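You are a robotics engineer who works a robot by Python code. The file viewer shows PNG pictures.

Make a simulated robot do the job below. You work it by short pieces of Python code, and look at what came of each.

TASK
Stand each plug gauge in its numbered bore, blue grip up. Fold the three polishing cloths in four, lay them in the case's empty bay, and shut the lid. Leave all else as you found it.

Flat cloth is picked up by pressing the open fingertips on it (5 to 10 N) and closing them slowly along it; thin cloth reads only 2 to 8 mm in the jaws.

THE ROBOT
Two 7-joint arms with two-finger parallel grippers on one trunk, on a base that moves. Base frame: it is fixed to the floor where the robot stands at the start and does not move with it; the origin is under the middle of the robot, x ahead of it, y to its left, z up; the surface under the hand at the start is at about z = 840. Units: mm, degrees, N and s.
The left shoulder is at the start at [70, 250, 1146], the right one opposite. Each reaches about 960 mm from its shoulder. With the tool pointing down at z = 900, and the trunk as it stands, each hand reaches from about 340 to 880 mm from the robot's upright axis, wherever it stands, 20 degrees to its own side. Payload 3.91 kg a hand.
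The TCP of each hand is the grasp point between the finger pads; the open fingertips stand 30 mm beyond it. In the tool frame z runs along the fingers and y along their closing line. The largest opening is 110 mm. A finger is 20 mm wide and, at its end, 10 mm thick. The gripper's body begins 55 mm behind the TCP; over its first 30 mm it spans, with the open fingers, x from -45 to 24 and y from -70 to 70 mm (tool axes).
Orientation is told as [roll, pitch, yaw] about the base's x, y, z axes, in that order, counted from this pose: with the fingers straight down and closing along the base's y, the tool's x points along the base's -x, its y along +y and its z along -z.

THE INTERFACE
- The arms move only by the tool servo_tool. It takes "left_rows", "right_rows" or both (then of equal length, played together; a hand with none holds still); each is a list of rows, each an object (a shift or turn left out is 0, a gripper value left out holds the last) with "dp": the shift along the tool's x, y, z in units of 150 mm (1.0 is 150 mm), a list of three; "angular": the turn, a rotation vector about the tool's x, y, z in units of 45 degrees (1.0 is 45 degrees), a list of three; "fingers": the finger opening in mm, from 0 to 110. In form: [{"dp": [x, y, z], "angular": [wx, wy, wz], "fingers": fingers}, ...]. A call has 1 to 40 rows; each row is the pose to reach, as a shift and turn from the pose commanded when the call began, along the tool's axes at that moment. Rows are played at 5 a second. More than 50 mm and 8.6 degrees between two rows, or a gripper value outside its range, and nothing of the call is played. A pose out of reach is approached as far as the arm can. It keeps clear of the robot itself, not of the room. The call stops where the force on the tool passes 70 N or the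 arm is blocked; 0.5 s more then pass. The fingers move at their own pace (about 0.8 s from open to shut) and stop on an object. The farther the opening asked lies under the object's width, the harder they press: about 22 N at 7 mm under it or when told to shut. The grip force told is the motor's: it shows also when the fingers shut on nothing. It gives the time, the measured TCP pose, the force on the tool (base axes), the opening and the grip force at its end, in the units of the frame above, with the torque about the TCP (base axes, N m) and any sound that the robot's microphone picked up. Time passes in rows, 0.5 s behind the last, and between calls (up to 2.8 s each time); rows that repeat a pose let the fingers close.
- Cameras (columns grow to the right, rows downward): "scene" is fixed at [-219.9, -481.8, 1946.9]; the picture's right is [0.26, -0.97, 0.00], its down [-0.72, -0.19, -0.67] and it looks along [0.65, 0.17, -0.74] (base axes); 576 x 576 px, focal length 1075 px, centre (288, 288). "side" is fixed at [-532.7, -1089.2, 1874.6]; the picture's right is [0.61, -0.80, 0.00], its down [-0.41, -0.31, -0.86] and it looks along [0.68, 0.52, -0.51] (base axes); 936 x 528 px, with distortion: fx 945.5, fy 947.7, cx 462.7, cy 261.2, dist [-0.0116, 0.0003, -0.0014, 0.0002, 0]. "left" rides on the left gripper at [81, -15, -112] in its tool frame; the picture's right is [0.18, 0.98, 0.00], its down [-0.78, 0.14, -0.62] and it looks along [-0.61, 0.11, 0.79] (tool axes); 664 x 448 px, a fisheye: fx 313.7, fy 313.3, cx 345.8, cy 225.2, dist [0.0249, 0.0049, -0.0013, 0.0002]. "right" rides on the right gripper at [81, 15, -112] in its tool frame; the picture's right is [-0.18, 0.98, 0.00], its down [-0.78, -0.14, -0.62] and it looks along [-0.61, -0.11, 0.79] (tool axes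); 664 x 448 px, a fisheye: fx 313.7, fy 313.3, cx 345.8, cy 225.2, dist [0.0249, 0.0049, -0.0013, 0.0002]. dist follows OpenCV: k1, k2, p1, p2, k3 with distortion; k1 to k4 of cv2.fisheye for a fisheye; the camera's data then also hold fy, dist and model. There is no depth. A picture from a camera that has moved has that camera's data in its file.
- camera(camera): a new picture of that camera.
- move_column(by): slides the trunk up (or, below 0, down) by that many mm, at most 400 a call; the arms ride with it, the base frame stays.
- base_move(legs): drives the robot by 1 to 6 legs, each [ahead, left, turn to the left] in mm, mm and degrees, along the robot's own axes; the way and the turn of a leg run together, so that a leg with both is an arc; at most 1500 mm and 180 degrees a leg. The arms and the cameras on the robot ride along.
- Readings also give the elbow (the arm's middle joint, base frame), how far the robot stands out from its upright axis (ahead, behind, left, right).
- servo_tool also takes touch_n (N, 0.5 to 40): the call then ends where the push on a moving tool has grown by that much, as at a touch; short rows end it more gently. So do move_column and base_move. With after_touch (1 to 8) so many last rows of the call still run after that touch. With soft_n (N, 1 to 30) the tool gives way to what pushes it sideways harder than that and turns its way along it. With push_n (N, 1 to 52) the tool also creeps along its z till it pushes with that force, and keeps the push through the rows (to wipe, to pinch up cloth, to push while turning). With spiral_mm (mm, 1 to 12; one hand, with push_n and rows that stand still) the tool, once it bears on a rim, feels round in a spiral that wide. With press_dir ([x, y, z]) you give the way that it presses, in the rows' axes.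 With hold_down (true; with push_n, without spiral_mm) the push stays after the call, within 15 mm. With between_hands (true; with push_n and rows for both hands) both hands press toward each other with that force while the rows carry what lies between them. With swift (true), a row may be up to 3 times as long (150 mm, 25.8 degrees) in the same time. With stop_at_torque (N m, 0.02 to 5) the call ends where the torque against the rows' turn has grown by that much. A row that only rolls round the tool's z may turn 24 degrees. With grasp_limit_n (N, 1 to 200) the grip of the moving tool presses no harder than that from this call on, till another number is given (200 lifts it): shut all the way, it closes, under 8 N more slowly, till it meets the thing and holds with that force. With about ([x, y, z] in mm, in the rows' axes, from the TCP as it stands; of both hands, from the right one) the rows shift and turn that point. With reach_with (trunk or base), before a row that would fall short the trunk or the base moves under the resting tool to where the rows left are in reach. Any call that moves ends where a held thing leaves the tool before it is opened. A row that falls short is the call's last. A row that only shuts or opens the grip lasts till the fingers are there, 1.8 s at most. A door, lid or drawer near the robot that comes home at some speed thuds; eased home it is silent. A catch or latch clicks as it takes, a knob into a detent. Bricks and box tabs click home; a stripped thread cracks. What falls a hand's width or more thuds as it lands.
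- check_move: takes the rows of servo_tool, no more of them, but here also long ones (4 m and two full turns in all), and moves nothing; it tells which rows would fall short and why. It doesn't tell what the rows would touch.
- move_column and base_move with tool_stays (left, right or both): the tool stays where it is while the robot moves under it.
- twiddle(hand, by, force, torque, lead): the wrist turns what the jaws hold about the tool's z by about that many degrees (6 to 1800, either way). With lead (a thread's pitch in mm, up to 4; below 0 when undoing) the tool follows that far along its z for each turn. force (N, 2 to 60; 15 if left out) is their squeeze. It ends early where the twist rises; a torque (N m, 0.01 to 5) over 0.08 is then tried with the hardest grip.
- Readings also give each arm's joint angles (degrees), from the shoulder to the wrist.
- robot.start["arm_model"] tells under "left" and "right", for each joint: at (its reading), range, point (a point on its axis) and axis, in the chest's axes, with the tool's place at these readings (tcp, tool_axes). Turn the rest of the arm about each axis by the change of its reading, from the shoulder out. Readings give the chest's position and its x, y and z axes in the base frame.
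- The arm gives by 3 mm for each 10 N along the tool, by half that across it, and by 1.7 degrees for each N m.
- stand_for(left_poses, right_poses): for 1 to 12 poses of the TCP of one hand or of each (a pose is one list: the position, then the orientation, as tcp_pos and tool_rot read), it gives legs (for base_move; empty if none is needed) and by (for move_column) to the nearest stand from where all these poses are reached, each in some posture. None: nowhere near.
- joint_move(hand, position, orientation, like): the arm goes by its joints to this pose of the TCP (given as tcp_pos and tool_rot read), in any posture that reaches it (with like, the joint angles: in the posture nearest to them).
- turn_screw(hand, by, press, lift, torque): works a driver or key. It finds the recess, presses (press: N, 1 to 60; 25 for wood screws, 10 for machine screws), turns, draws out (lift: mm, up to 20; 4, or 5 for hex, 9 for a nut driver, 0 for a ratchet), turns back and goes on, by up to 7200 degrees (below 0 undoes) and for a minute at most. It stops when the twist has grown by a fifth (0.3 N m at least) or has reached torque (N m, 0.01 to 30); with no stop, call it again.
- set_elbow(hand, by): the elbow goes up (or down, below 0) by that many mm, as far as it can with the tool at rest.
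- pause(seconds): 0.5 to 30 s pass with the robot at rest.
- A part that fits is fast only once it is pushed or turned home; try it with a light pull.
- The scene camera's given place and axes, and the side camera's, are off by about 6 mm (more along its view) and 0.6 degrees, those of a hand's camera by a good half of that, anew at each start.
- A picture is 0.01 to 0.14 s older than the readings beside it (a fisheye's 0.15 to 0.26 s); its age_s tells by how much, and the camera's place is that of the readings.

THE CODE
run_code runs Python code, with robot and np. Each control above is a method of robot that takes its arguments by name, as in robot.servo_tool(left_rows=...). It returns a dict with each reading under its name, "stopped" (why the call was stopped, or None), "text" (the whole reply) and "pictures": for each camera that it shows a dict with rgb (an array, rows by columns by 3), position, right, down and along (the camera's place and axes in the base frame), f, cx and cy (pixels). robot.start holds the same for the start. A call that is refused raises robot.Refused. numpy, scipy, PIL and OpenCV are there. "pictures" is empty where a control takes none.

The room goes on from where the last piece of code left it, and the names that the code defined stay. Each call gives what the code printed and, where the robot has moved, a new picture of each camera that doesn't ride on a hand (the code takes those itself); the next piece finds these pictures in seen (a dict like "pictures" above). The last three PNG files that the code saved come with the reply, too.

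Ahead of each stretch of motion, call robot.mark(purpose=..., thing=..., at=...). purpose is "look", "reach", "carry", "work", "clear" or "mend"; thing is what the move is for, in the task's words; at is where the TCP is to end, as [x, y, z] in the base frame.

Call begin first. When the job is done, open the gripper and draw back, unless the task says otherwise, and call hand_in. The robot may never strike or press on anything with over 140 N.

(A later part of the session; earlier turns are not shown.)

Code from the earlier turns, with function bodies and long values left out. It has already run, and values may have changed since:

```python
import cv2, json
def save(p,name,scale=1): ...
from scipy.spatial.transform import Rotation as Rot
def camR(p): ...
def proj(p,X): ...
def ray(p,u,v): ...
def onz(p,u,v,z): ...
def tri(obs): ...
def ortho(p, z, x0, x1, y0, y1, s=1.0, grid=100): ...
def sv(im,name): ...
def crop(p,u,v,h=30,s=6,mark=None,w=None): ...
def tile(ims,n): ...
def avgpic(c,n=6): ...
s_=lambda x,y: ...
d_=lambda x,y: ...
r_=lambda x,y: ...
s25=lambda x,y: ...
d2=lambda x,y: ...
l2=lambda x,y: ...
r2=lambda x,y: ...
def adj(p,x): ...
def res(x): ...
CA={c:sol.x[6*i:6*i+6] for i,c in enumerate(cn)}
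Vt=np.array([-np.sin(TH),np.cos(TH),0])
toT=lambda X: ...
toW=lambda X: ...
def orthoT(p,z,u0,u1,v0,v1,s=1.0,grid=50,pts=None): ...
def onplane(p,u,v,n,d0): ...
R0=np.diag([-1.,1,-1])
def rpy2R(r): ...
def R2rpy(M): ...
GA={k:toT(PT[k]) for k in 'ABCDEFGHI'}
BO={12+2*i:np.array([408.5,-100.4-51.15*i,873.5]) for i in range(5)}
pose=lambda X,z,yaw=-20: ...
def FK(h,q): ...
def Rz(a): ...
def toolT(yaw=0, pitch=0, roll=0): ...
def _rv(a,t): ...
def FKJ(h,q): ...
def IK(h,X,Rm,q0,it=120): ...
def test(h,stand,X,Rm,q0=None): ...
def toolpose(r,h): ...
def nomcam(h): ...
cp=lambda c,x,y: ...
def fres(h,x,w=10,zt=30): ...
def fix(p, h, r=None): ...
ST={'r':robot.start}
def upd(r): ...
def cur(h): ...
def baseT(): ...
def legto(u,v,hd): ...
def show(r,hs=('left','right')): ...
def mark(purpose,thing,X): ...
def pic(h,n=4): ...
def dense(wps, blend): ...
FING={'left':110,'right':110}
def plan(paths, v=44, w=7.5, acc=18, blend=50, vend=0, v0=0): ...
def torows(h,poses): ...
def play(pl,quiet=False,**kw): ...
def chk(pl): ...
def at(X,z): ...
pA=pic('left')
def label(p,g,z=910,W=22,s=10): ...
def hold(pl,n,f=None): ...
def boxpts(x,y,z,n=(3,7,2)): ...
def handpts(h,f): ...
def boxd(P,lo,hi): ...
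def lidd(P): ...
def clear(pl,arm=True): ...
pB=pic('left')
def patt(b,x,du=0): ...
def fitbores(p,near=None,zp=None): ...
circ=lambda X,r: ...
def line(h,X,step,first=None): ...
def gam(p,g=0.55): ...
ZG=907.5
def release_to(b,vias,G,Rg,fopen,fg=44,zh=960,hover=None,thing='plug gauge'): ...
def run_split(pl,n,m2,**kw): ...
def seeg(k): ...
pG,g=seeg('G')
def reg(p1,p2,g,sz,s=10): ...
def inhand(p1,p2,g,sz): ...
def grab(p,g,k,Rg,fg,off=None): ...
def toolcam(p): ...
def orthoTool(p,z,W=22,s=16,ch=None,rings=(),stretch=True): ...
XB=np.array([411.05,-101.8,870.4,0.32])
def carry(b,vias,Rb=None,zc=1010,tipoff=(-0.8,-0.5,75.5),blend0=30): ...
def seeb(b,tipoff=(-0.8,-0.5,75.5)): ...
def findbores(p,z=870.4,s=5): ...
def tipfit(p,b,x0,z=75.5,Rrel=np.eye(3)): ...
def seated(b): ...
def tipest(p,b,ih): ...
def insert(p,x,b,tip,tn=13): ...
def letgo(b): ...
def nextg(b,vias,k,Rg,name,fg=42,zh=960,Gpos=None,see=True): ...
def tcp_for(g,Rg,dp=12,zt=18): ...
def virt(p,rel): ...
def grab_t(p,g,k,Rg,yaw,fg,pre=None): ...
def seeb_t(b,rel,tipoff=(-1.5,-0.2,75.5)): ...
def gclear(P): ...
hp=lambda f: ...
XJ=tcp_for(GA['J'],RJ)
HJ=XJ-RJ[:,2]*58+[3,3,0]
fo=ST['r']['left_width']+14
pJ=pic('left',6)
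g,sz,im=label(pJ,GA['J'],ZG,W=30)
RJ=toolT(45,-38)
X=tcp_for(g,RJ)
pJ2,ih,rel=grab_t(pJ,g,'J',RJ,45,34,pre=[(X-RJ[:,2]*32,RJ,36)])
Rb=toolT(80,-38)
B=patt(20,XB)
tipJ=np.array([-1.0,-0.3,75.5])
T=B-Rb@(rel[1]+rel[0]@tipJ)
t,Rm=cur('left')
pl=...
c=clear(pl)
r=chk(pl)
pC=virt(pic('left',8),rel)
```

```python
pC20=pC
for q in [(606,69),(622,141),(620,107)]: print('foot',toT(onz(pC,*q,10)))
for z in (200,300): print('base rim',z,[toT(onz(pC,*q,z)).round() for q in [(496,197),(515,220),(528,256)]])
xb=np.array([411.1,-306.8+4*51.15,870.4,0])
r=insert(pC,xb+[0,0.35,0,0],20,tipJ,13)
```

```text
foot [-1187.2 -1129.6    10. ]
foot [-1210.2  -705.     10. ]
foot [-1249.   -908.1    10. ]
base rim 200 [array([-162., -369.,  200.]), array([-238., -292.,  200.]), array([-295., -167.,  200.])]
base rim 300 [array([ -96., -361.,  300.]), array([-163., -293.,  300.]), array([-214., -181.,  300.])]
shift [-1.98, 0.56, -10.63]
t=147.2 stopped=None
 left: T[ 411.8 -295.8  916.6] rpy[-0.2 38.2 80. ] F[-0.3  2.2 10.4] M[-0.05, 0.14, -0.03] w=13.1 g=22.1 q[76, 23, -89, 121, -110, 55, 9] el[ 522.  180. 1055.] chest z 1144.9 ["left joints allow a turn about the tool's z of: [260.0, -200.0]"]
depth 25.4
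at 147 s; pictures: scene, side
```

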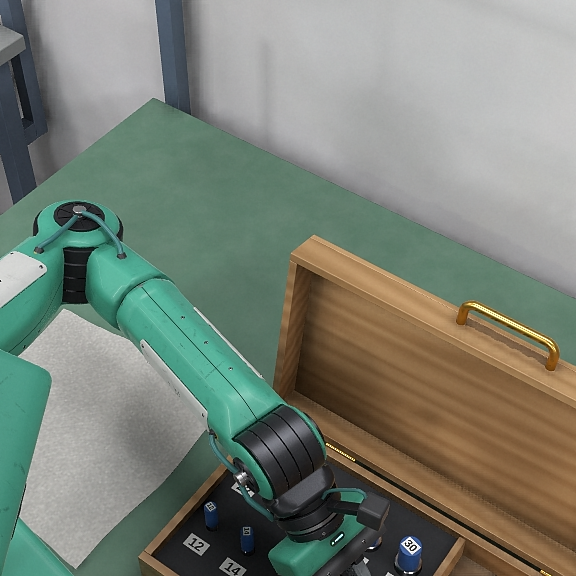

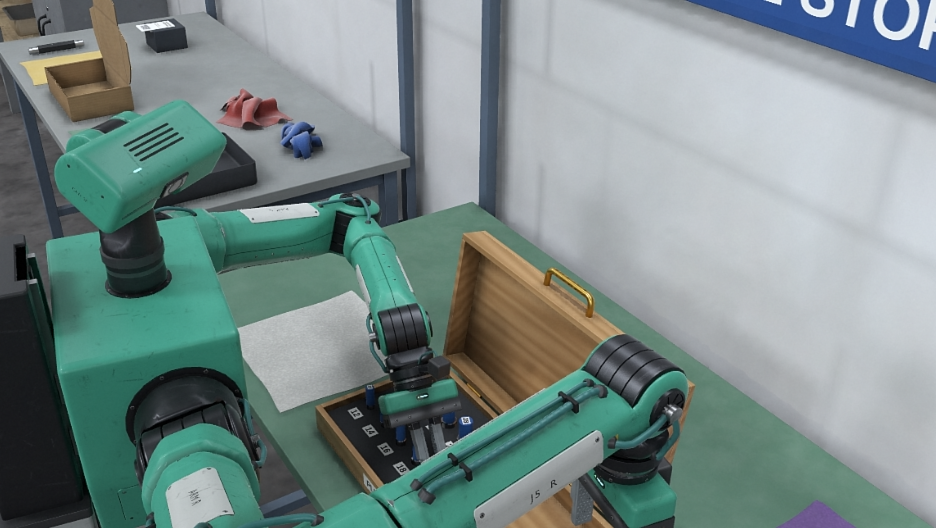

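```python
ZT=839.5
sv(tile([orthoT(q,ZT,250,620,-40,330,2.2,20) for q in (pB,pG,pA,adj(seen['side'],CA['side']))],2),'a.png')
qL=ST['r']['left_joint angles']; qR=ST['r']['right_joint angles']
def toolT2(yaw,tu=0,tv=0):
    # wrist leaned toward +u by tu, toward +v by tv (degrees)
    return Rot.from_euler('y',tu,degrees=True).as_matrix()@Rot.from_euler('x',-tv,degrees=True).as_matrix()@toolT(yaw)
def rep(stand,items):
    print(stand)
    for nme,h,X,Rm in items:
        q0=list(qL if h=='left' else qR)
        if h=='left': q0[6]=90
        q,e,mg,pts=test(h,stand,X,Rm,q0); P=np.vstack([np.linspace(pts[3],pts[5],12),np.linspace(pts[1],pts[3],8)])
        print('  ',nme,h,q.round().astype(int).tolist(),'err',round(e),'mg',round(mg),'el',pts[3].round(),'lid',round((lidd(P)-55).min()),round(lidd(handpts(h,20)@Rm.T+X).min()))
for stand in [(-70,20,0,0),(-90,0,5,0)]:
    rep(stand,[('pinch1','left',[548,143,870],toolT2(180)),('pinch1','right',[310,143,870],toolT2(0)),
    ('up','left',[548,80,1010],toolT2(180)),('up','right',[310,80,1010],toolT2(0)),
    ('lay','left',[548,230,875],toolT2(180,0,30)),('lay','right',[310,230,875],toolT2(0,0,30)),
    ('pinch2','left',[430,225,870],toolT2(270,0,10)),('pinch2','right',[430,125,870],toolT2(90,0,-10))])
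for stand in [(-70,-600,0,0),(-90,-580,5,0)]:
    rep(stand,[('hang','left',[510,-392,1030],toolT2(270,0,10)),('hang','right',[510,-492,1030],toolT2(90,0,-10)),
    ('lay','left',[372,-392,885],toolT2(270,-22,10)),('lay','right',[372,-492,885],toolT2(90,-22,-10)),
    ('or1','left',[550,-760,870],toolT2(180)),('or1','right',[312,-750,870],toolT2(0)),
    ('or2','left',[430,-690,870],toolT2(270,0,10)),('or2','right',[430,-790,870],toolT2(90,0,-10))])
```

```text
(-70, 20, 0, 0)
   pinch1 left [89, 29, -102, 90, -91, 78, 61] err 0 mg 37 el [ 355.  450. 1138.] lid 157 128
   pinch1 right [-66, 147, 59, 120, 93, -52, 117] err 278 mg 0 el [ 315. -431. 1279.] lid 155 255
   up left [105, 21, -103, 87, -76, 83, 63] err 0 mg 32 el [ 365.  400. 1239.] lid 118 68
   up right [-61, 147, 73, 121, 110, -66, 103] err 162 mg 0 el [ 302. -429. 1308.] lid 207 251
   lay left [77, 49, -87, 92, -75, 64, 36] err 0 mg 51 el [ 266.  562. 1084.] lid 336 258
   lay right [-66, 147, 61, 109, 114, -72, 118] err 431 mg 0 el [ 315. -431. 1280.] lid 92 341
   pinch2 left [75, 53, -86, 116, -97, 78, 153] err 0 mg 19 el [ 246.  579. 1081.] lid 306 263
   pinch2 right [-66, 147, 56, 107, 101, -43, 3] err 254 mg 0 el [ 315. -432. 1278.] lid 75 151
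(-90, 0, 5, 0)
   pinch1 left [89, 22, -102, 81, -89, 78, 54] err 0 mg 37 el [ 318.  424. 1136.] lid 157 128
   pinch1 right [-66, 147, 59, 117, 95, -52, 115] err 263 mg 0 el [ 333. -416. 1279.] lid 146 255
   up left [104, 15, -103, 78, -75, 84, 56] err 0 mg 31 el [ 326.  375. 1236.] lid 118 68
   up right [-62, 147, 71, 119, 110, -67, 103] err 148 mg 0 el [ 322. -415. 1305.] lid 201 251
   lay left [78, 41, -87, 82, -73, 67, 30] err 0 mg 48 el [ 241.  529. 1081.] lid 336 258
   lay right [-66, 147, 59, 104, 116, -73, 115] err 420 mg 0 el [ 333. -416. 1279.] lid 77 341
   pinch2 left [79, 46, -90, 108, -94, 77, 146] err 0 mg 26 el [ 214.  557. 1091.] lid 306 263
   pinch2 right [-66, 147, 55, 104, 103, -43, 1] err 237 mg 0 el [ 333. -416. 1278.] lid 65 151
(-70, -600, 0, 0)
   hang left [103, 47, -97, 102, -75, 83, 144] err 0 mg 28 el [ 278.  -70. 1209.] lid 81 19
   hang right [-64, 147, 65, 92, 120, -60, -17] err 240 mg 0 el [  310. -1050.  1293.] lid 198 19
   lay left [37, 54, -48, 137, -129, 89, 155] err 0 mg 7 el [157. -33. 957.] lid 237 158
   lay right [-66, 147, 58, 125, 60, -57, 44] err 262 mg 0 el [  315. -1051.  1279.] lid 236 158
   or1 left [85, -9, -97, 57, -91, 82, 67] err 0 mg 14 el [ 387. -431. 1111.] lid 83 129
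   or1 right [-65, 147, 45, 134, 85, -54, 95] err 5 mg 0 el [  313. -1053.  1280.] lid 291 248
   or2 left [54, 5, -63, 97, -123, 104, 166] err 0 mg 6 el [ 327. -328.  921.] lid 130 110
   or2 right [-62, 143, 38, 116, 105, -42, -29] err 0 mg 4 el [  292. -1078.  1288.] lid 262 215
(-90, -580, 5, 0)
   hang left [102, 35, -97, 93, -74, 82, 141] err 0 mg 31 el [ 265.  -81. 1216.] lid 81 19
   hang right [-64, 147, 64, 91, 120, -63, -19] err 176 mg 0 el [ 329. -995. 1290.] lid 138 19
   lay left [46, 44, -57, 130, -130, 90, 154] err 0 mg 14 el [154. -38. 948.] lid 237 158
   lay right [-66, 147, 56, 124, 61, -57, 39] err 199 mg 0 el [ 333. -996. 1278.] lid 211 158
   or1 left [82, -23, -93, 37, -95, 85, 55] err 5 mg 0 el [ 325. -466. 1096.] lid 107 129
   or1 right [-60, 141, 37, 135, 85, -51, 92] err 0 mg 6 el [  301. -1038.  1293.] lid 289 248
   or2 left [61, -1, -69, 87, -119, 97, 163] err 0 mg 9 el [ 308. -321.  959.] lid 134 110
   or2 right [-57, 137, 31, 116, 106, -41, -33] err 0 mg 9 el [  279. -1065.  1294.] lid 262 215
at 147 s; pictures: a.png
```

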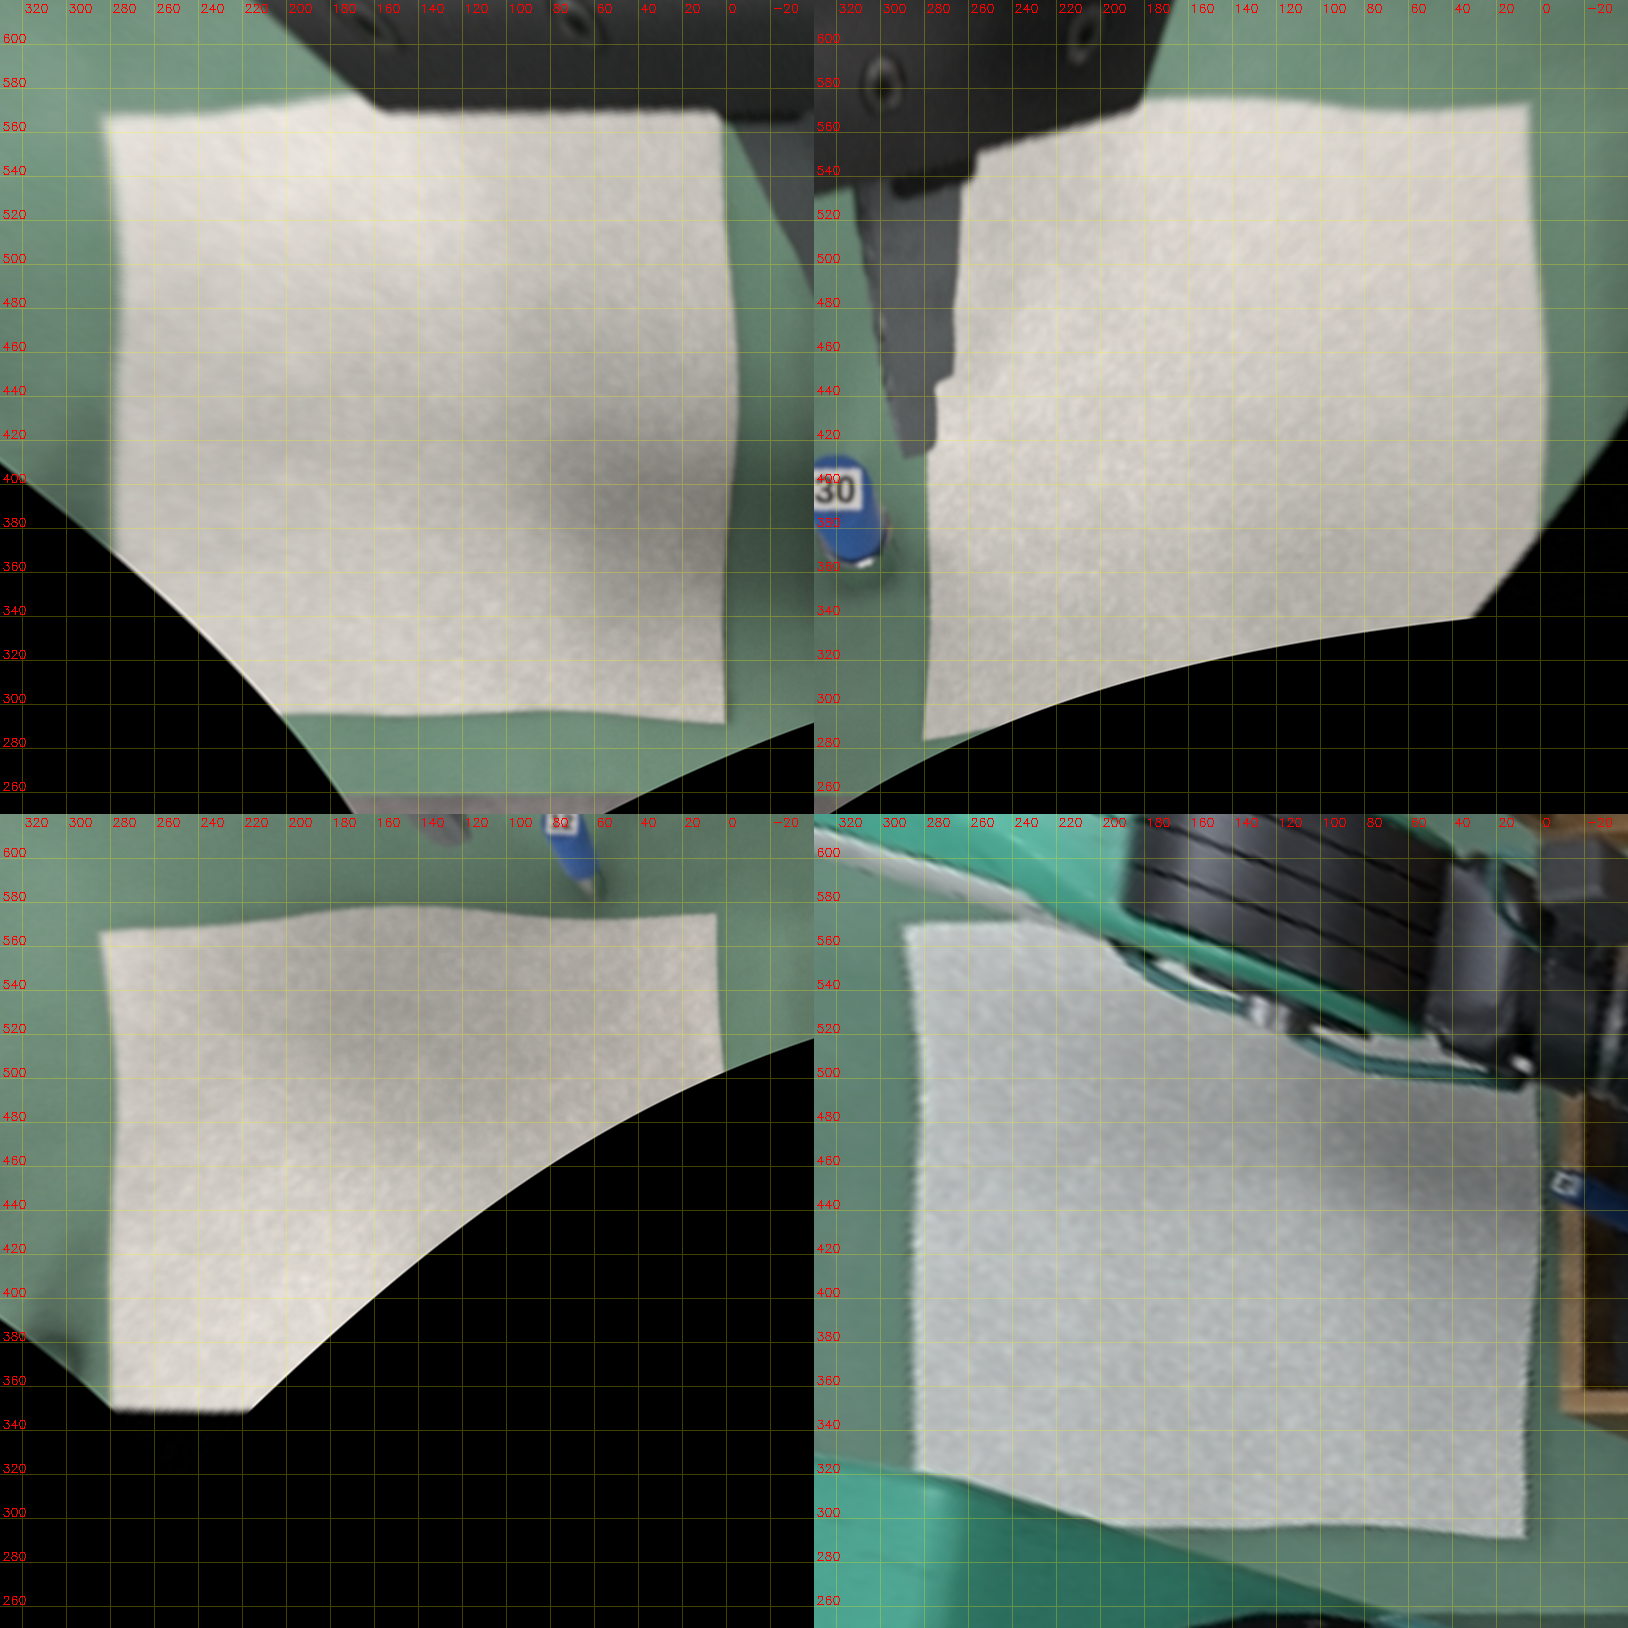

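```python
print(IK('right',np.array([450,-100,-250.]),R0,[90,50,90,100,90,-85,0])[:3]); print(IK('right',np.array([450,-100,-250.]),R0,[90,50,-90,100,90,-85,0])[:3])
qR=[90,50,90,100,90,-85,0]
for stand in [(-70,20,0,0),(-70,40,0,60)]:
    rep(stand,[('pinch1','left',[556,143,870],toolT2(180)),('pinch1','right',[316,143,870],toolT2(0)),
    ('up','left',[548,80,1010],toolT2(180)),('up','right',[310,80,1010],toolT2(0)),
    ('lay','left',[548,230,875],toolT2(180,0,30)),('lay','right',[310,230,875],toolT2(0,0,30)),
    ('pinch2','left',[430,225,870],toolT2(270,0,10)),('pinch2','right',[430,125,870],toolT2(90,0,-10))])
for stand in [(-70,-600,0,0),(-70,-640,0,60)]:
    rep(stand,[('hang','left',[510,-392,1030],toolT2(270,0,10)),('hang','right',[510,-492,1030],toolT2(90,0,-10)),
    ('lay','left',[372,-392,885],toolT2(270,-22,10)),('lay','right',[372,-492,885],toolT2(90,-22,-10)),
    ('or1','left',[550,-760,870],toolT2(180)),('or1','right',[312,-750,870],toolT2(0)),
    ('or2','left',[430,-690,870],toolT2(270,0,10)),('or2','right',[430,-790,870],toolT2(90,0,-10))])
```

```text
(array([165.3, -10.4, 147. , 144. , 151.1, -10.7,  62.1]), np.float64(472.81843724602567), np.float64(0.0))
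(array([  91.6,   35. , -102. ,  120.9,   85.6,  -79.7,   86.1]), np.float64(0.0055895063044013775), np.float64(23.13985521467569))
(-70, 20, 0, 0)
   pinch1 left [89, 29, -102, 88, -90, 78, 60] err 0 mg 37 el [ 357.  446. 1137.] lid 155 128
   pinch1 right [170, -23, 147, 144, 162, -25, 93] err 731 mg 0 el [  77.  -81. 1511.] lid 348 249
   up left [105, 21, -103, 87, -76, 83, 63] err 0 mg 32 el [ 365.  400. 1239.] lid 118 68
   up right [170, -23, 147, 144, 164, -85, -29] err 542 mg 0 el [  77.  -81. 1511.] lid 347 251
   lay left [77, 49, -87, 92, -75, 64, 36] err 0 mg 51 el [ 266.  562. 1084.] lid 336 258
   lay right [170, -23, 147, 144, 164, -60, 75] err 760 mg 0 el [  77.  -81. 1511.] lid 348 341
   pinch2 left [75, 53, -86, 116, -97, 78, 153] err 0 mg 19 el [ 246.  579. 1081.] lid 306 263
   pinch2 right [72, 9, -83, 96, 74, -85, -5] err 0 mg 30 el [ 376. -274. 1028.] lid 129 151
(-70, 40, 0, 60)
   pinch1 left [83, 25, -102, 84, -95, 75, 61] err 0 mg 40 el [ 364.  444. 1157.] lid 155 128
   pinch1 right [148, -23, 147, 144, 135, 37, 108] err 589 mg 0 el [ 208.  -61. 1514.] lid 309 249
   up left [98, 19, -102, 86, -82, 81, 65] err 0 mg 34 el [ 378.  404. 1255.] lid 118 68
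   up right [170, -23, 147, 144, 164, -62, 17] err 549 mg 0 el [  77.  -61. 1571.] lid 372 251
   lay left [72, 46, -89, 89, -78, 59, 35] err 0 mg 55 el [ 276.  565. 1117.] lid 336 258
   lay right [170, -23, 147, 144, 164, -46, 119] err 838 mg 0 el [  77.  -61. 1571.] lid 372 341
   pinch2 left [64, 49, -81, 113, -105, 78, 153] err 0 mg 19 el [ 248.  580. 1086.] lid 306 263
   pinch2 right [61, 11, -78, 95, 64, -88, -11] err 0 mg 27 el [ 344. -266. 1018.] lid 140 151
(-70, -600, 0, 0)
   hang left [103, 47, -97, 102, -75, 83, 144] err 0 mg 28 el [ 278.  -70. 1209.] lid 81 19
   hang right [95, 7, -86, 81, 97, -85, -15] err 0 mg 30 el [ 394. -875. 1183.] lid 81 19
   lay left [37, 54, -48, 137, -129, 89, 155] err 0 mg 7 el [157. -33. 957.] lid 237 158
   lay right [59, 7, -77, 114, 41, -101, 1] err 0 mg 14 el [ 342. -876.  947.] lid 228 158
   or1 left [85, -9, -97, 57, -91, 82, 67] err 0 mg 14 el [ 387. -431. 1111.] lid 83 129
   or1 right [159, -12, 147, 144, 132, -1, 66] err 393 mg 0 el [ 153. -776. 1509.] lid 495 248
   or2 left [54, 5, -63, 97, -123, 104, 166] err 0 mg 6 el [ 327. -328.  921.] lid 130 110
   or2 right [61, 49, -68, 116, 77, -88, -28] err 0 mg 27 el [  240. -1139.  1020.] lid 262 215
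(-70, -640, 0, 60)
   hang left [94, 52, -93, 102, -81, 81, 140] err 0 mg 32 el [ 259.  -86. 1222.] lid 81 19
   hang right [87, 1, -84, 77, 88, -85, -15] err 0 mg 24 el [ 396. -876. 1186.] lid 81 19
   lay left [34, 63, -55, 134, -133, 74, 152] err 0 mg 10 el [ 115.  -39. 1049.] lid 237 158
   lay right [37, -2, -67, 106, 18, -104, -17] err 0 mg 11 el [ 246. -853.  896.] lid 237 158
   or1 left [80, -4, -98, 61, -95, 79, 67] err 0 mg 19 el [ 388. -435. 1135.] lid 85 129
   or1 right [132, -23, 147, 144, 124, 30, 95] err 333 mg 0 el [ 285. -741. 1443.] lid 426 248
   or2 left [48, 11, -63, 99, -127, 100, 161] err 0 mg 11 el [ 297. -329.  948.] lid 136 110
   or2 right [51, 42, -66, 112, 68, -88, -27] err 0 mg 27 el [  244. -1142.  1021.] lid 262 215
at 147 s; pictures: none, as the robot has not moved
```

```python
t,Rm=cur('left'); FING['left']=27
pl=plan({'left':[(t-Rm[:,2]*45+[0,0,20],Rm,27),([440,-120,1020],toolT(105,-25),40),([500,70,1000],toolT(145,-8),50),([556,143,935],toolT(180),50)]},blend=[25,70,70])
c=clear(pl); r=chk(pl); print([round(gclear(hp(F)@Rm_.T+X)) for X,Rm_,F in pl['left'][:10]])
assert c['left'][0]>20 and c['left'][1]>10 and 'every row' in r['text']
letgo(20); mark('reach','white polishing cloth',[556,143,870]); play(pl)
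leg=legto(-70,35,0); print(leg)
r=upd(robot.base_move(legs=[leg],tool_stays='left')); show(r); print(baseT(),r['stands out'])
```

```text
clearance hand/arm/joint margin {'left': (59, 80, 7)}
19 rows: every row is in reach
[21, 22, 29, 39, 51, 61, 66, 67, 65, 63]
t=152.1 stopped=None
 left: T[555.8 143.8 934.2] rpy[ -0.2  -0.1 180. ] F[0.6 0.1 0.4] M[-0.03, 0.08, 0.0] w=48.8 g=0.1 q[86, 72, -89, 121, -92, 88, 59] el[ 347.  451. 1138.] chest z 1146.9 ["left joints allow a turn about the tool's z of: [230.0, -110.0]"]
[-108.98758653985637, 153.21001539173866, 9.8]
t=156.4 stopped=None
 left: T[552.6 147.4 934.9] rpy[   0.    -0.2 -179.6] F[0.2 0.3 0.3] M[-0.05, 0.03, 0.0] w=48.8 g=0.0 q[88, 29, -90, 91, -91, 89, 62] el[ 358.  465. 1133.]
 right: T[ 352.2 -509.4 1178.7] rpy[ 0.3 -0.2  0.3] F[-0.3 -0.1  0.2] M[0.0, -0.03, -0.02] w=110.0 g=0.0 q[11, 114, 3, 103, 117, -98, 13] el[ -11. -578. 1308.] chest z 1143.2 []
[-69.2  37.7   0.2] [730.0, 290.0, 490.0, 690.0]
at 156 s; pictures: scene, side
```

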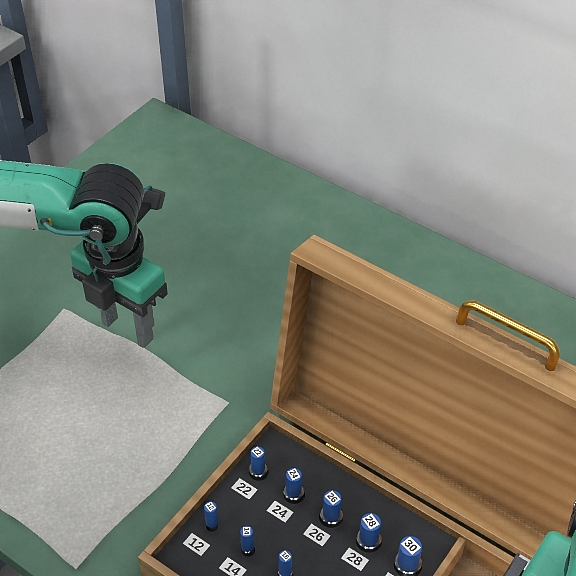

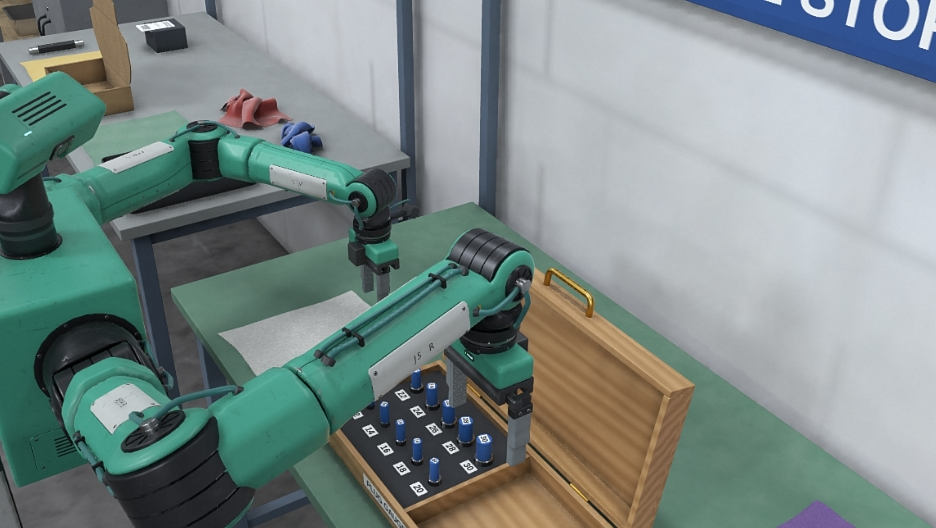

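```python
pl=plan({'right':[([380,-250,1090],toolT(0),50),([335,60,1020],),([317,140,935],)]},blend=80)
chk(pl)
q0=np.array(ST['r']['right_joint angles']); b=baseT()
for X in ([317,140,960],[340,60,1020]):
    q1,e,mg,pts=test('right',(*b,-3),X,toolT(0),[92,20,-90,100,90,-88,80]); print(X,q1.round(),e,pts[3].round())
    for s in np.linspace(0,1,9):
        x,Rm,pts,_=FKJ('right',q0+(q1-q0)*s); c=toT(ST['r']['chest position']); print('  ',(Rz(b[2])@x+c).round(),R2rpy(Rz(b[2])@Rm).round(),(Rz(b[2])@pts[3]+c).round())
```

```text
19 rows: right hand would fall short: row 13, 14, 15, 16, 17, 18, 19 (row 13: joint 1, 2 at its end (1 is at the shoulder); short by 22.0 mm and 0.0 degrees; another posture of the arm reaches the last pose; with reach_with the robot looks for a place from which the rows are in reach)
[317, 140, 960] [101.   4. -98. 110.  98. -79. 105.] 0.003815596087397731 [ 392. -217. 1216.]
   [ 349. -507. 1184.] [ 0. -1.  0.] [ -11. -576. 1309.]
   [ 359. -505. 1101.] [ 13.   0. -11.] [  -7. -605. 1215.]
   [ 391. -450. 1031.] [ 23.   5. -15.] [  34. -610. 1129.]
   [ 430. -352.  988.] [ 29.  11. -15.] [ 104. -590. 1065.]
   [ 454. -228.  977.] [ 32.  15. -11.] [ 190. -546. 1034.]
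   [450. -99. 985.] [29. 17. -6.] [ 275. -483. 1040.]
   [416.  14. 994.] [22. 15. -3.] [ 345. -403. 1080.]
   [365.  96. 987.] [12. 10. -1.] [ 387. -313. 1143.]
   [319. 139. 960.] [0. 0. 0.] [ 394. -218. 1216.]
[340, 60, 1020] [109.  17. -98. 116. 105. -80.  97.] 0.0030130936081477445 [ 367. -305. 1268.]
   [ 349. -507. 1184.] [ 0. -1.  0.] [ -11. -576. 1309.]
   [ 353. -502. 1115.] [12. -1. -9.] [ -12. -603. 1225.]
   [ 380. -453. 1058.] [ 22.   3. -14.] [  22. -611. 1148.]
   [ 414. -367. 1026.] [ 29.   7. -13.] [  84. -599. 1092.]
   [ 438. -259. 1021.] [32. 10. -9.] [ 164. -568. 1067.]
   [ 438. -148. 1031.] [30. 12. -4.] [ 245. -521. 1077.]
   [ 413.  -49. 1042.] [23. 11. -1.] [ 314. -459. 1120.]
   [ 375.   23. 1039.] [13.  7.  0.] [ 357. -386. 1188.]
   [ 342.   59. 1020.] [ 0.  0. -0.] [ 369. -306. 1268.]
at 156 s; pictures: scene, side
```

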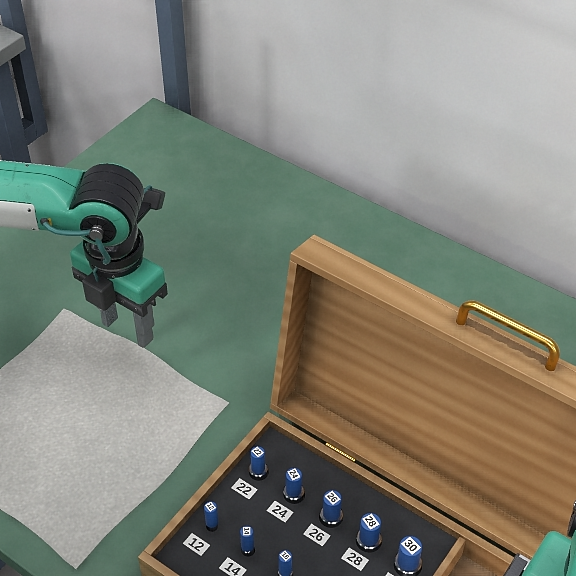

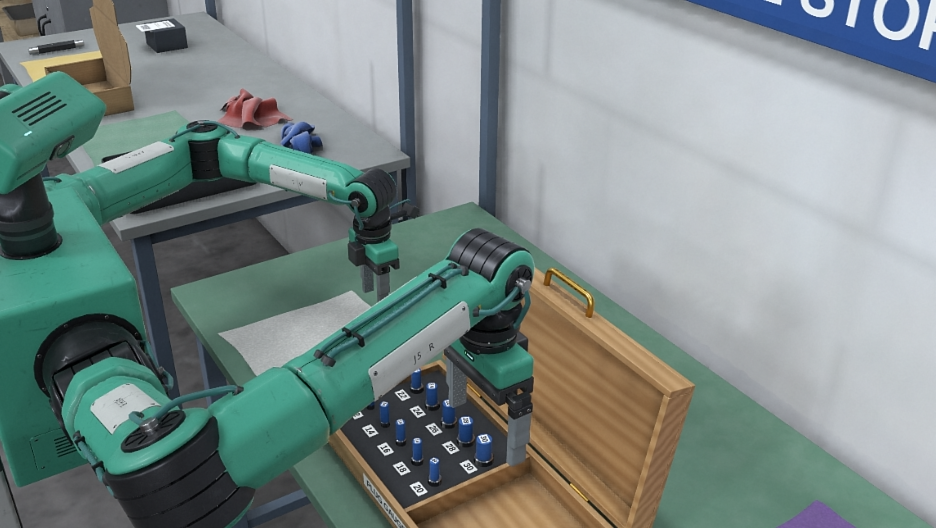

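```python
X=np.array([328,105,1015.]); q1,e,mg,pts=test('right',(*b,-3),X,toolT(0),[92,20,-90,100,90,-88,80]); print(q1.round(),pts[3].round())
mark('reach','white polishing cloth',[317,140,870])
r=upd(robot.joint_move(hand='right',position=list(map(float,toW(X))),orientation=[0,0,-20],like=list(map(float,q1)))); show(r)
pl=plan({'right':[([317,140,950],toolT(0),50),([317,140,895],)],'left':[([555,144,920],toolT(180),50),([556,143,895],)]},blend=30,v=36)
r=chk(pl); assert 'every row' in r['text']
play(pl)
pl_,pr_=pic('left'),pic('right')
sv(tile([orthoT(q,ZT,250,620,-40,330,2.2,20) for q in (pl_,pr_)],2),'a.png')
```

```text
[108.  10. -97. 113. 105. -80. 101.] [ 377. -257. 1265.]
t=161.7 stopped=None
 left: T[553.4 148.7 934.4] rpy[   0.1   -0.2 -179.6] F[0.3 0.4 0.8] M[-0.06, 0.03, 0.0] w=48.8 g=0.1 q[88, 29, -90, 91, -91, 89, 62] el[ 358.  465. 1133.]
 right: T[ 327.7  105.7 1015.4] rpy[0.1 0.1 0.1] F[-0.1 -0.   0.2] M[0.02, -0.02, -0.02] w=110.0 g=0.0 q[108, 9, -96, 113, 105, -80, 102] el[ 378. -257. 1266.] chest z 1142.7 []
6 rows: every row is in reach
t=163.9 stopped=None
 right: T[317.5 139.3 894.3] rpy[0. 0. 0.] F[-0.2 -0.1  0.2] M[0.02, -0.02, -0.02] w=50.2 g=0.0 q[99, 2, -106, 110, 93, -72, 107] el[ 395. -204. 1201.]
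 left: T[555.6 141.5 895.3] rpy[ -0.1   0.1 179.9] F[0.4 0.5 0.6] M[-0.07, 0.04, 0.0] w=48.8 g=0.1 q[85, 28, -92, 90, -94, 86, 62] el[ 360.  457. 1114.] chest z 1142.9 ["left joints allow a turn about the tool's z of: [230.0, -110.0]", "right joints allow a turn about the tool's z of: [60.0, -270.0]"]
at 164 s; pictures: scene, side, a.png
```

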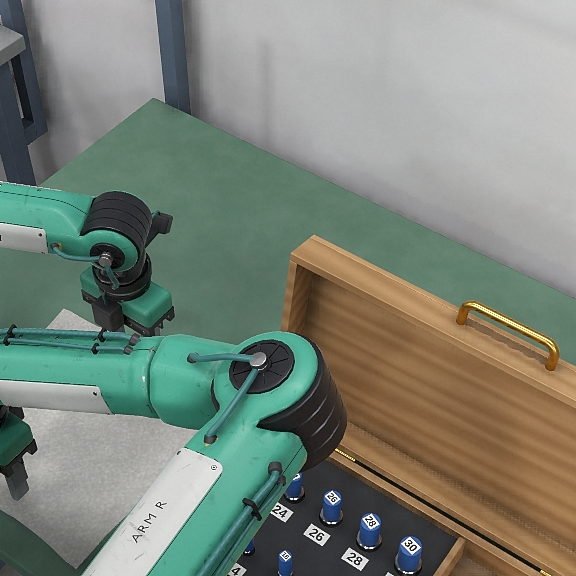

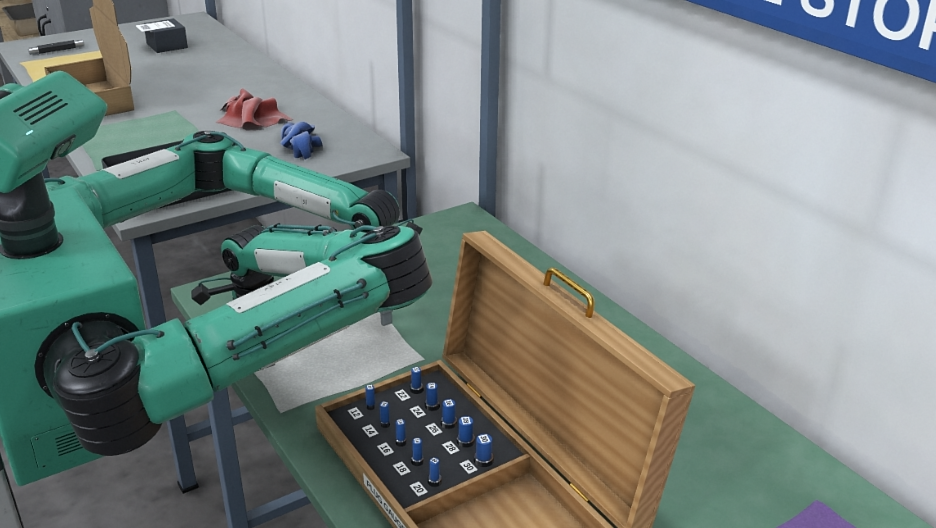

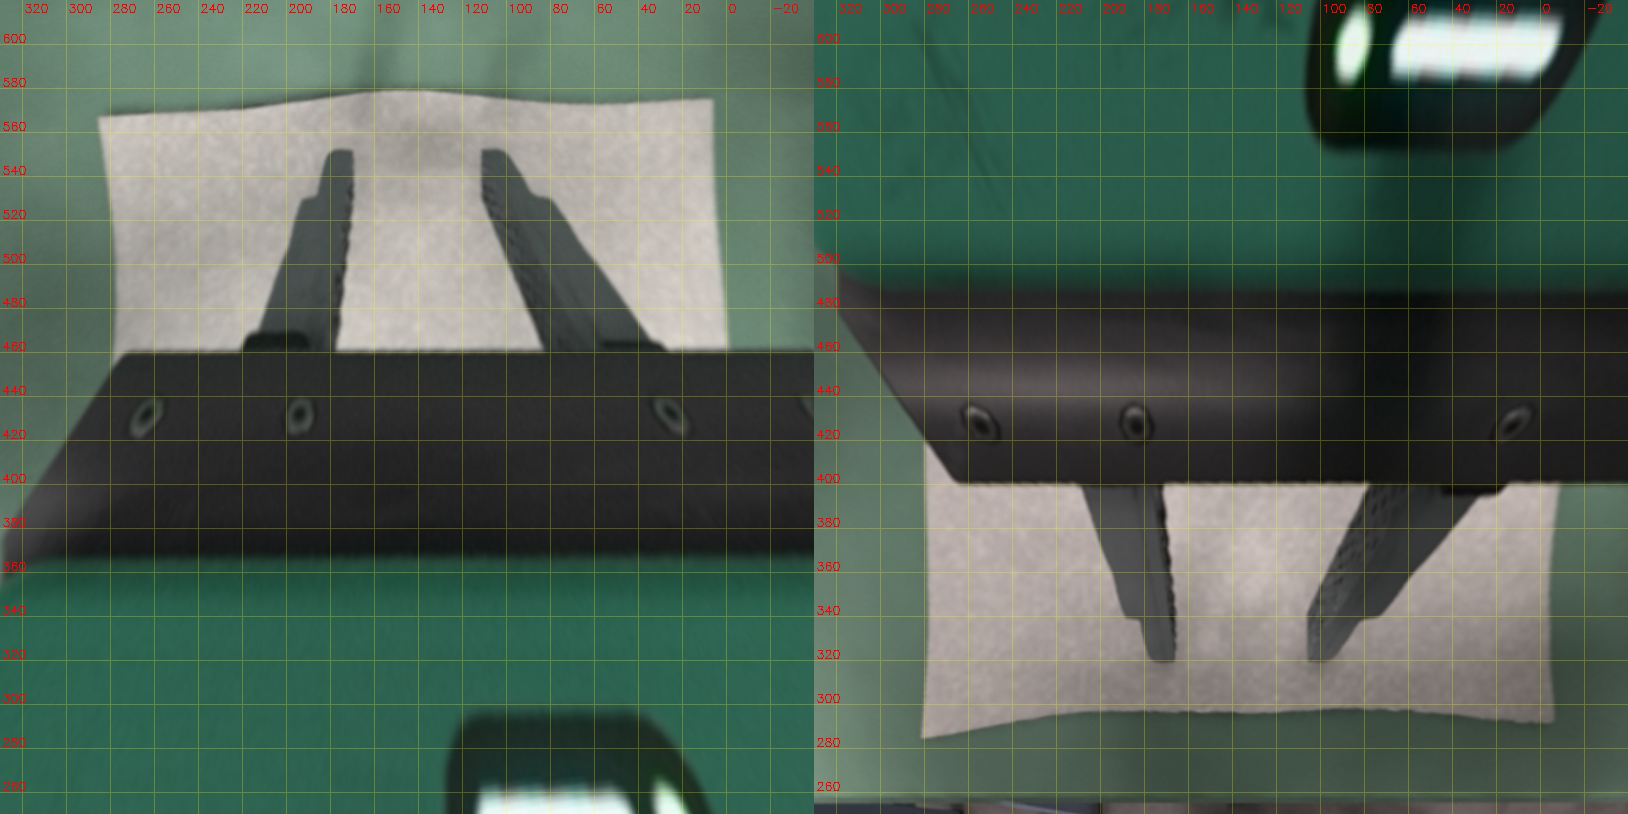

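```python
pl=plan({'right':[([318,137,876],toolT(0),50)],'left':[([557,145,875],toolT(180),50)]},v=20)
play(pl,quiet=True)
def still(hs,n,f=None): return {h:[(*cur(h),FING[h] if f is None else f)]*n for h in hs}
mark('work','white polishing cloth',[557,145,870])
r=play(still(['left','right'],5),push_n=7,grasp_limit_n=200)
```

```text
t=166.1 stopped=None
 left: T[557.3 145.1 871.9] rpy[  0.   -0.2 179.9] F[-1.2  0.9  7.2] M[0.05, 0.06, 0.02] w=48.8 g=0.1 q[84, 28, -92, 89, -96, 85, 61] el[ 359.  457. 1101.]
 right: T[317.8 137.2 875.5] rpy[-0.2  0.  -0. ] F[ 0.7 -1.1  7.8] M[-0.04, 0.03, -0.01] w=50.2 g=0.1 q[97, 1, -108, 110, 91, -71, 107] el[ 397. -202. 1189.] chest z 1143.2 ["left joints allow a turn about the tool's z of: [230.0, -110.0]", "right joints allow a turn about the tool's z of: [60.0, -270.0]"]
at 166 s; pictures: scene, side
```

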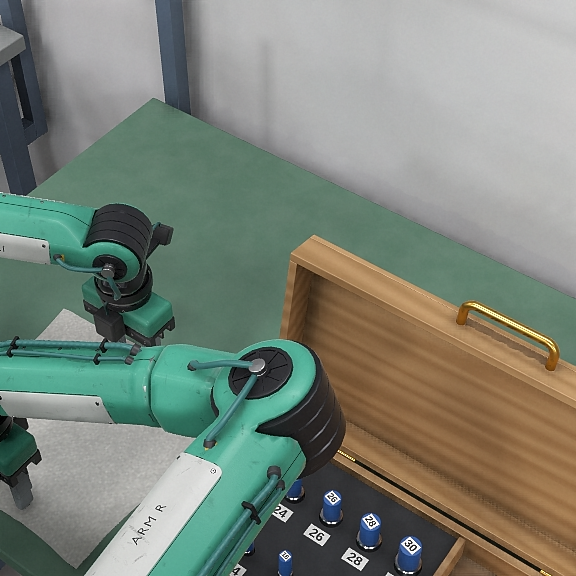

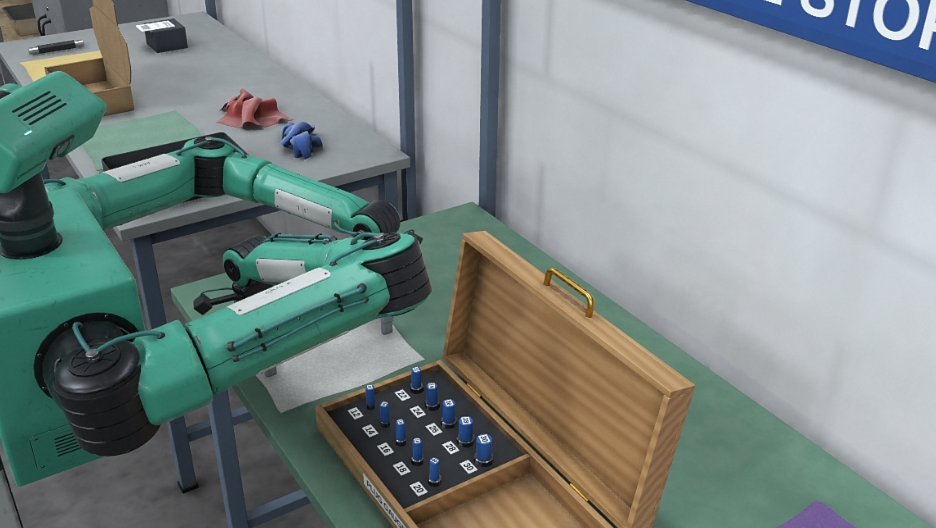

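```python
def closing(hs,f0,step=6):
    fs=list(np.arange(f0-step,7,-step))+[0,0]
    return {h:[(*cur(h),float(f)) for f in fs] for h in hs}
r=play(closing(['left','right'],50),push_n=7)
def both(name='a.png',s=1.4):
    a,b=pic('left',3),pic('right',3); sv(tile([cv2.resize(q['rgb'],None,fx=s,fy=s,interpolation=cv2.INTER_CUBIC) for q in (a,b)],2),name); return a,b
pl_,pr_=both()
```

```text
t=170.3 stopped=None
 left: T[557.9 144.4 871.8] rpy[ -0.1   0.  179.9] F[-0.9  1.1  6.3] M[-0.05, 0.07, 0.01] w=2.5 g=15.6 q[84, 28, -92, 89, -96, 85, 61] el[ 359.  457. 1101.]
 right: T[317.7 137.  875.5] rpy[ 0.1 -0.1  0. ] F[ 0.5 -0.4  7. ] M[-0.03, 0.01, -0.02] w=2.5 g=15.5 q[97, 2, -108, 110, 91, -71, 107] el[ 398. -204. 1188.] chest z 1143.1 ["left joints allow a turn about the tool's z of: [230.0, -110.0]", "right joints allow a turn about the tool's z of: [60.0, -270.0]"]
at 170 s; pictures: scene, side, a.png
```

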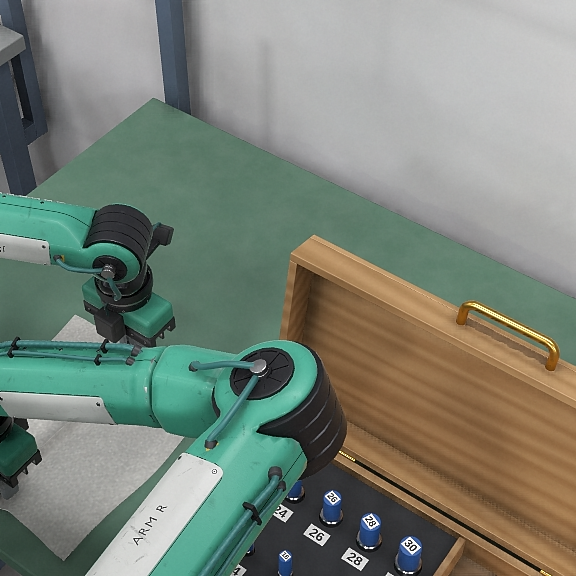

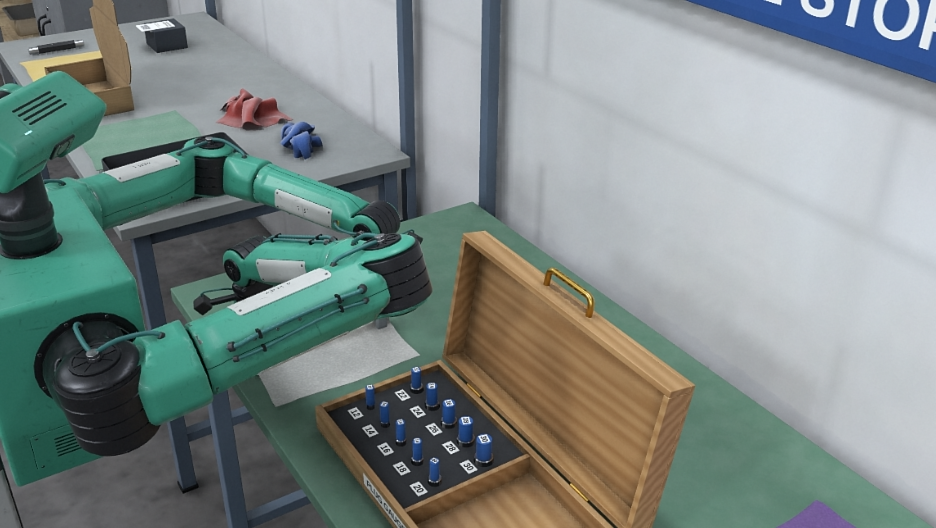

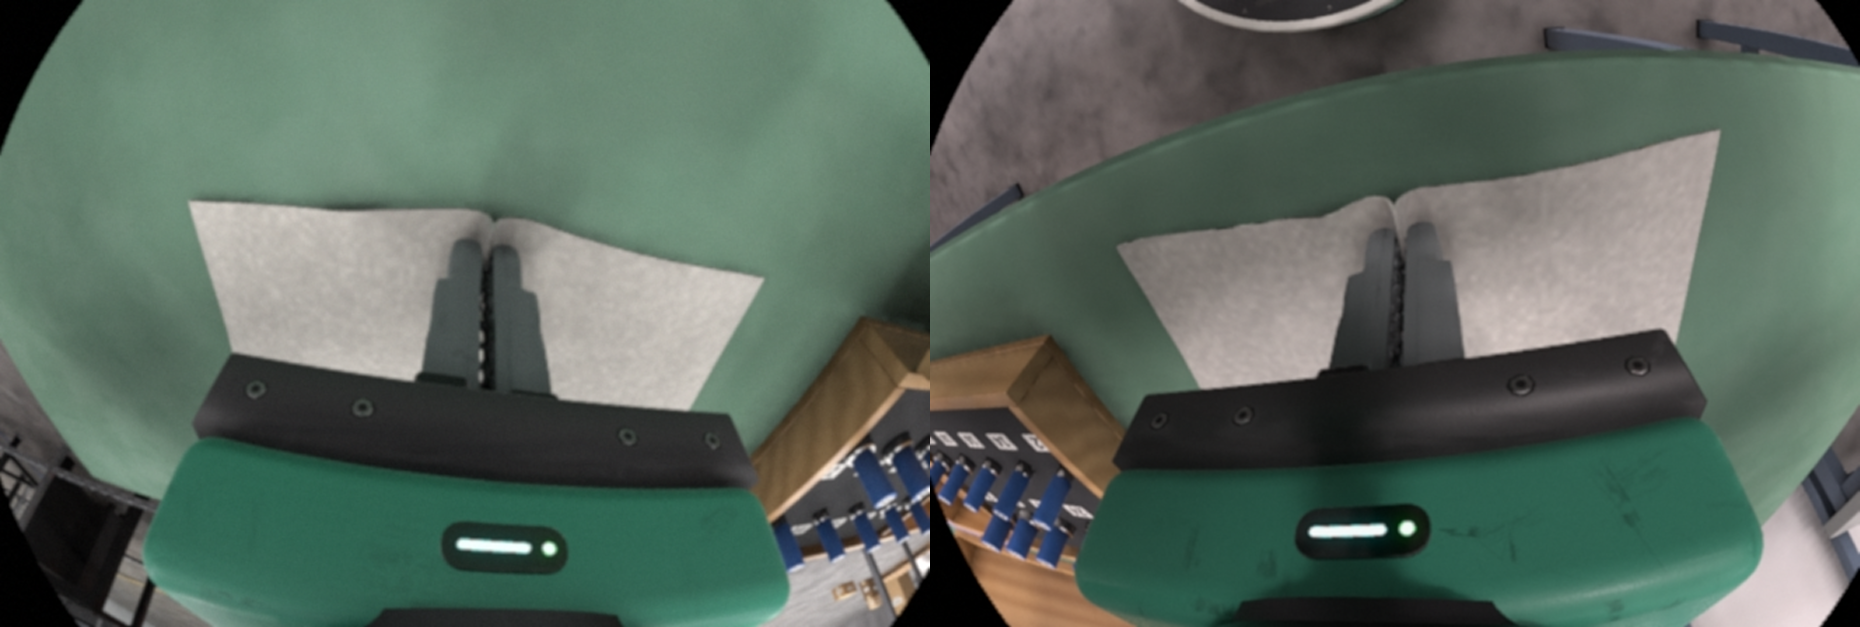

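```python
tl,_=cur('left'); tr,_=cur('right')
pl=plan({'left':[(tl+[0,10,105],toolT(180),0),([552,228,1020],)],'right':[(tr+[0,12,105],toolT(0),0),([312,226,1023.5],)]},blend=60,v=26,acc=9)
r=chk(pl); assert 'every row' in r['text']
mark('work','white polishing cloth',[552,228,1020]); play(pl)
pl_,pr_=both()
```

```text
10 rows: every row is in reach
t=172.6 stopped=None
 left: T[ 551.2  229.7 1016.9] rpy[   0.1   -0.2 -179.6] F[0.3 0.2 0.5] M[-0.04, 0.05, -0.01] w=2.5 g=15.8 q[94, 38, -86, 94, -87, 96, 56] el[ 323.  521. 1166.]
 right: T[ 312.1  226.6 1020.3] rpy[-0.1  0.  -0. ] F[-0.2 -0.2  0. ] M[0.02, -0.02, -0.02] w=2.5 g=14.8 q[107, -8, -94, 97, 106, -82, 104] el[ 376. -137. 1257.] chest z 1143.3 ["left joints allow a turn about the tool's z of: [220.0, -110.0]", "right joints allow a turn about the tool's z of: [80.0, -270.0]"]
at 174 s; pictures: scene, side, a.png
```

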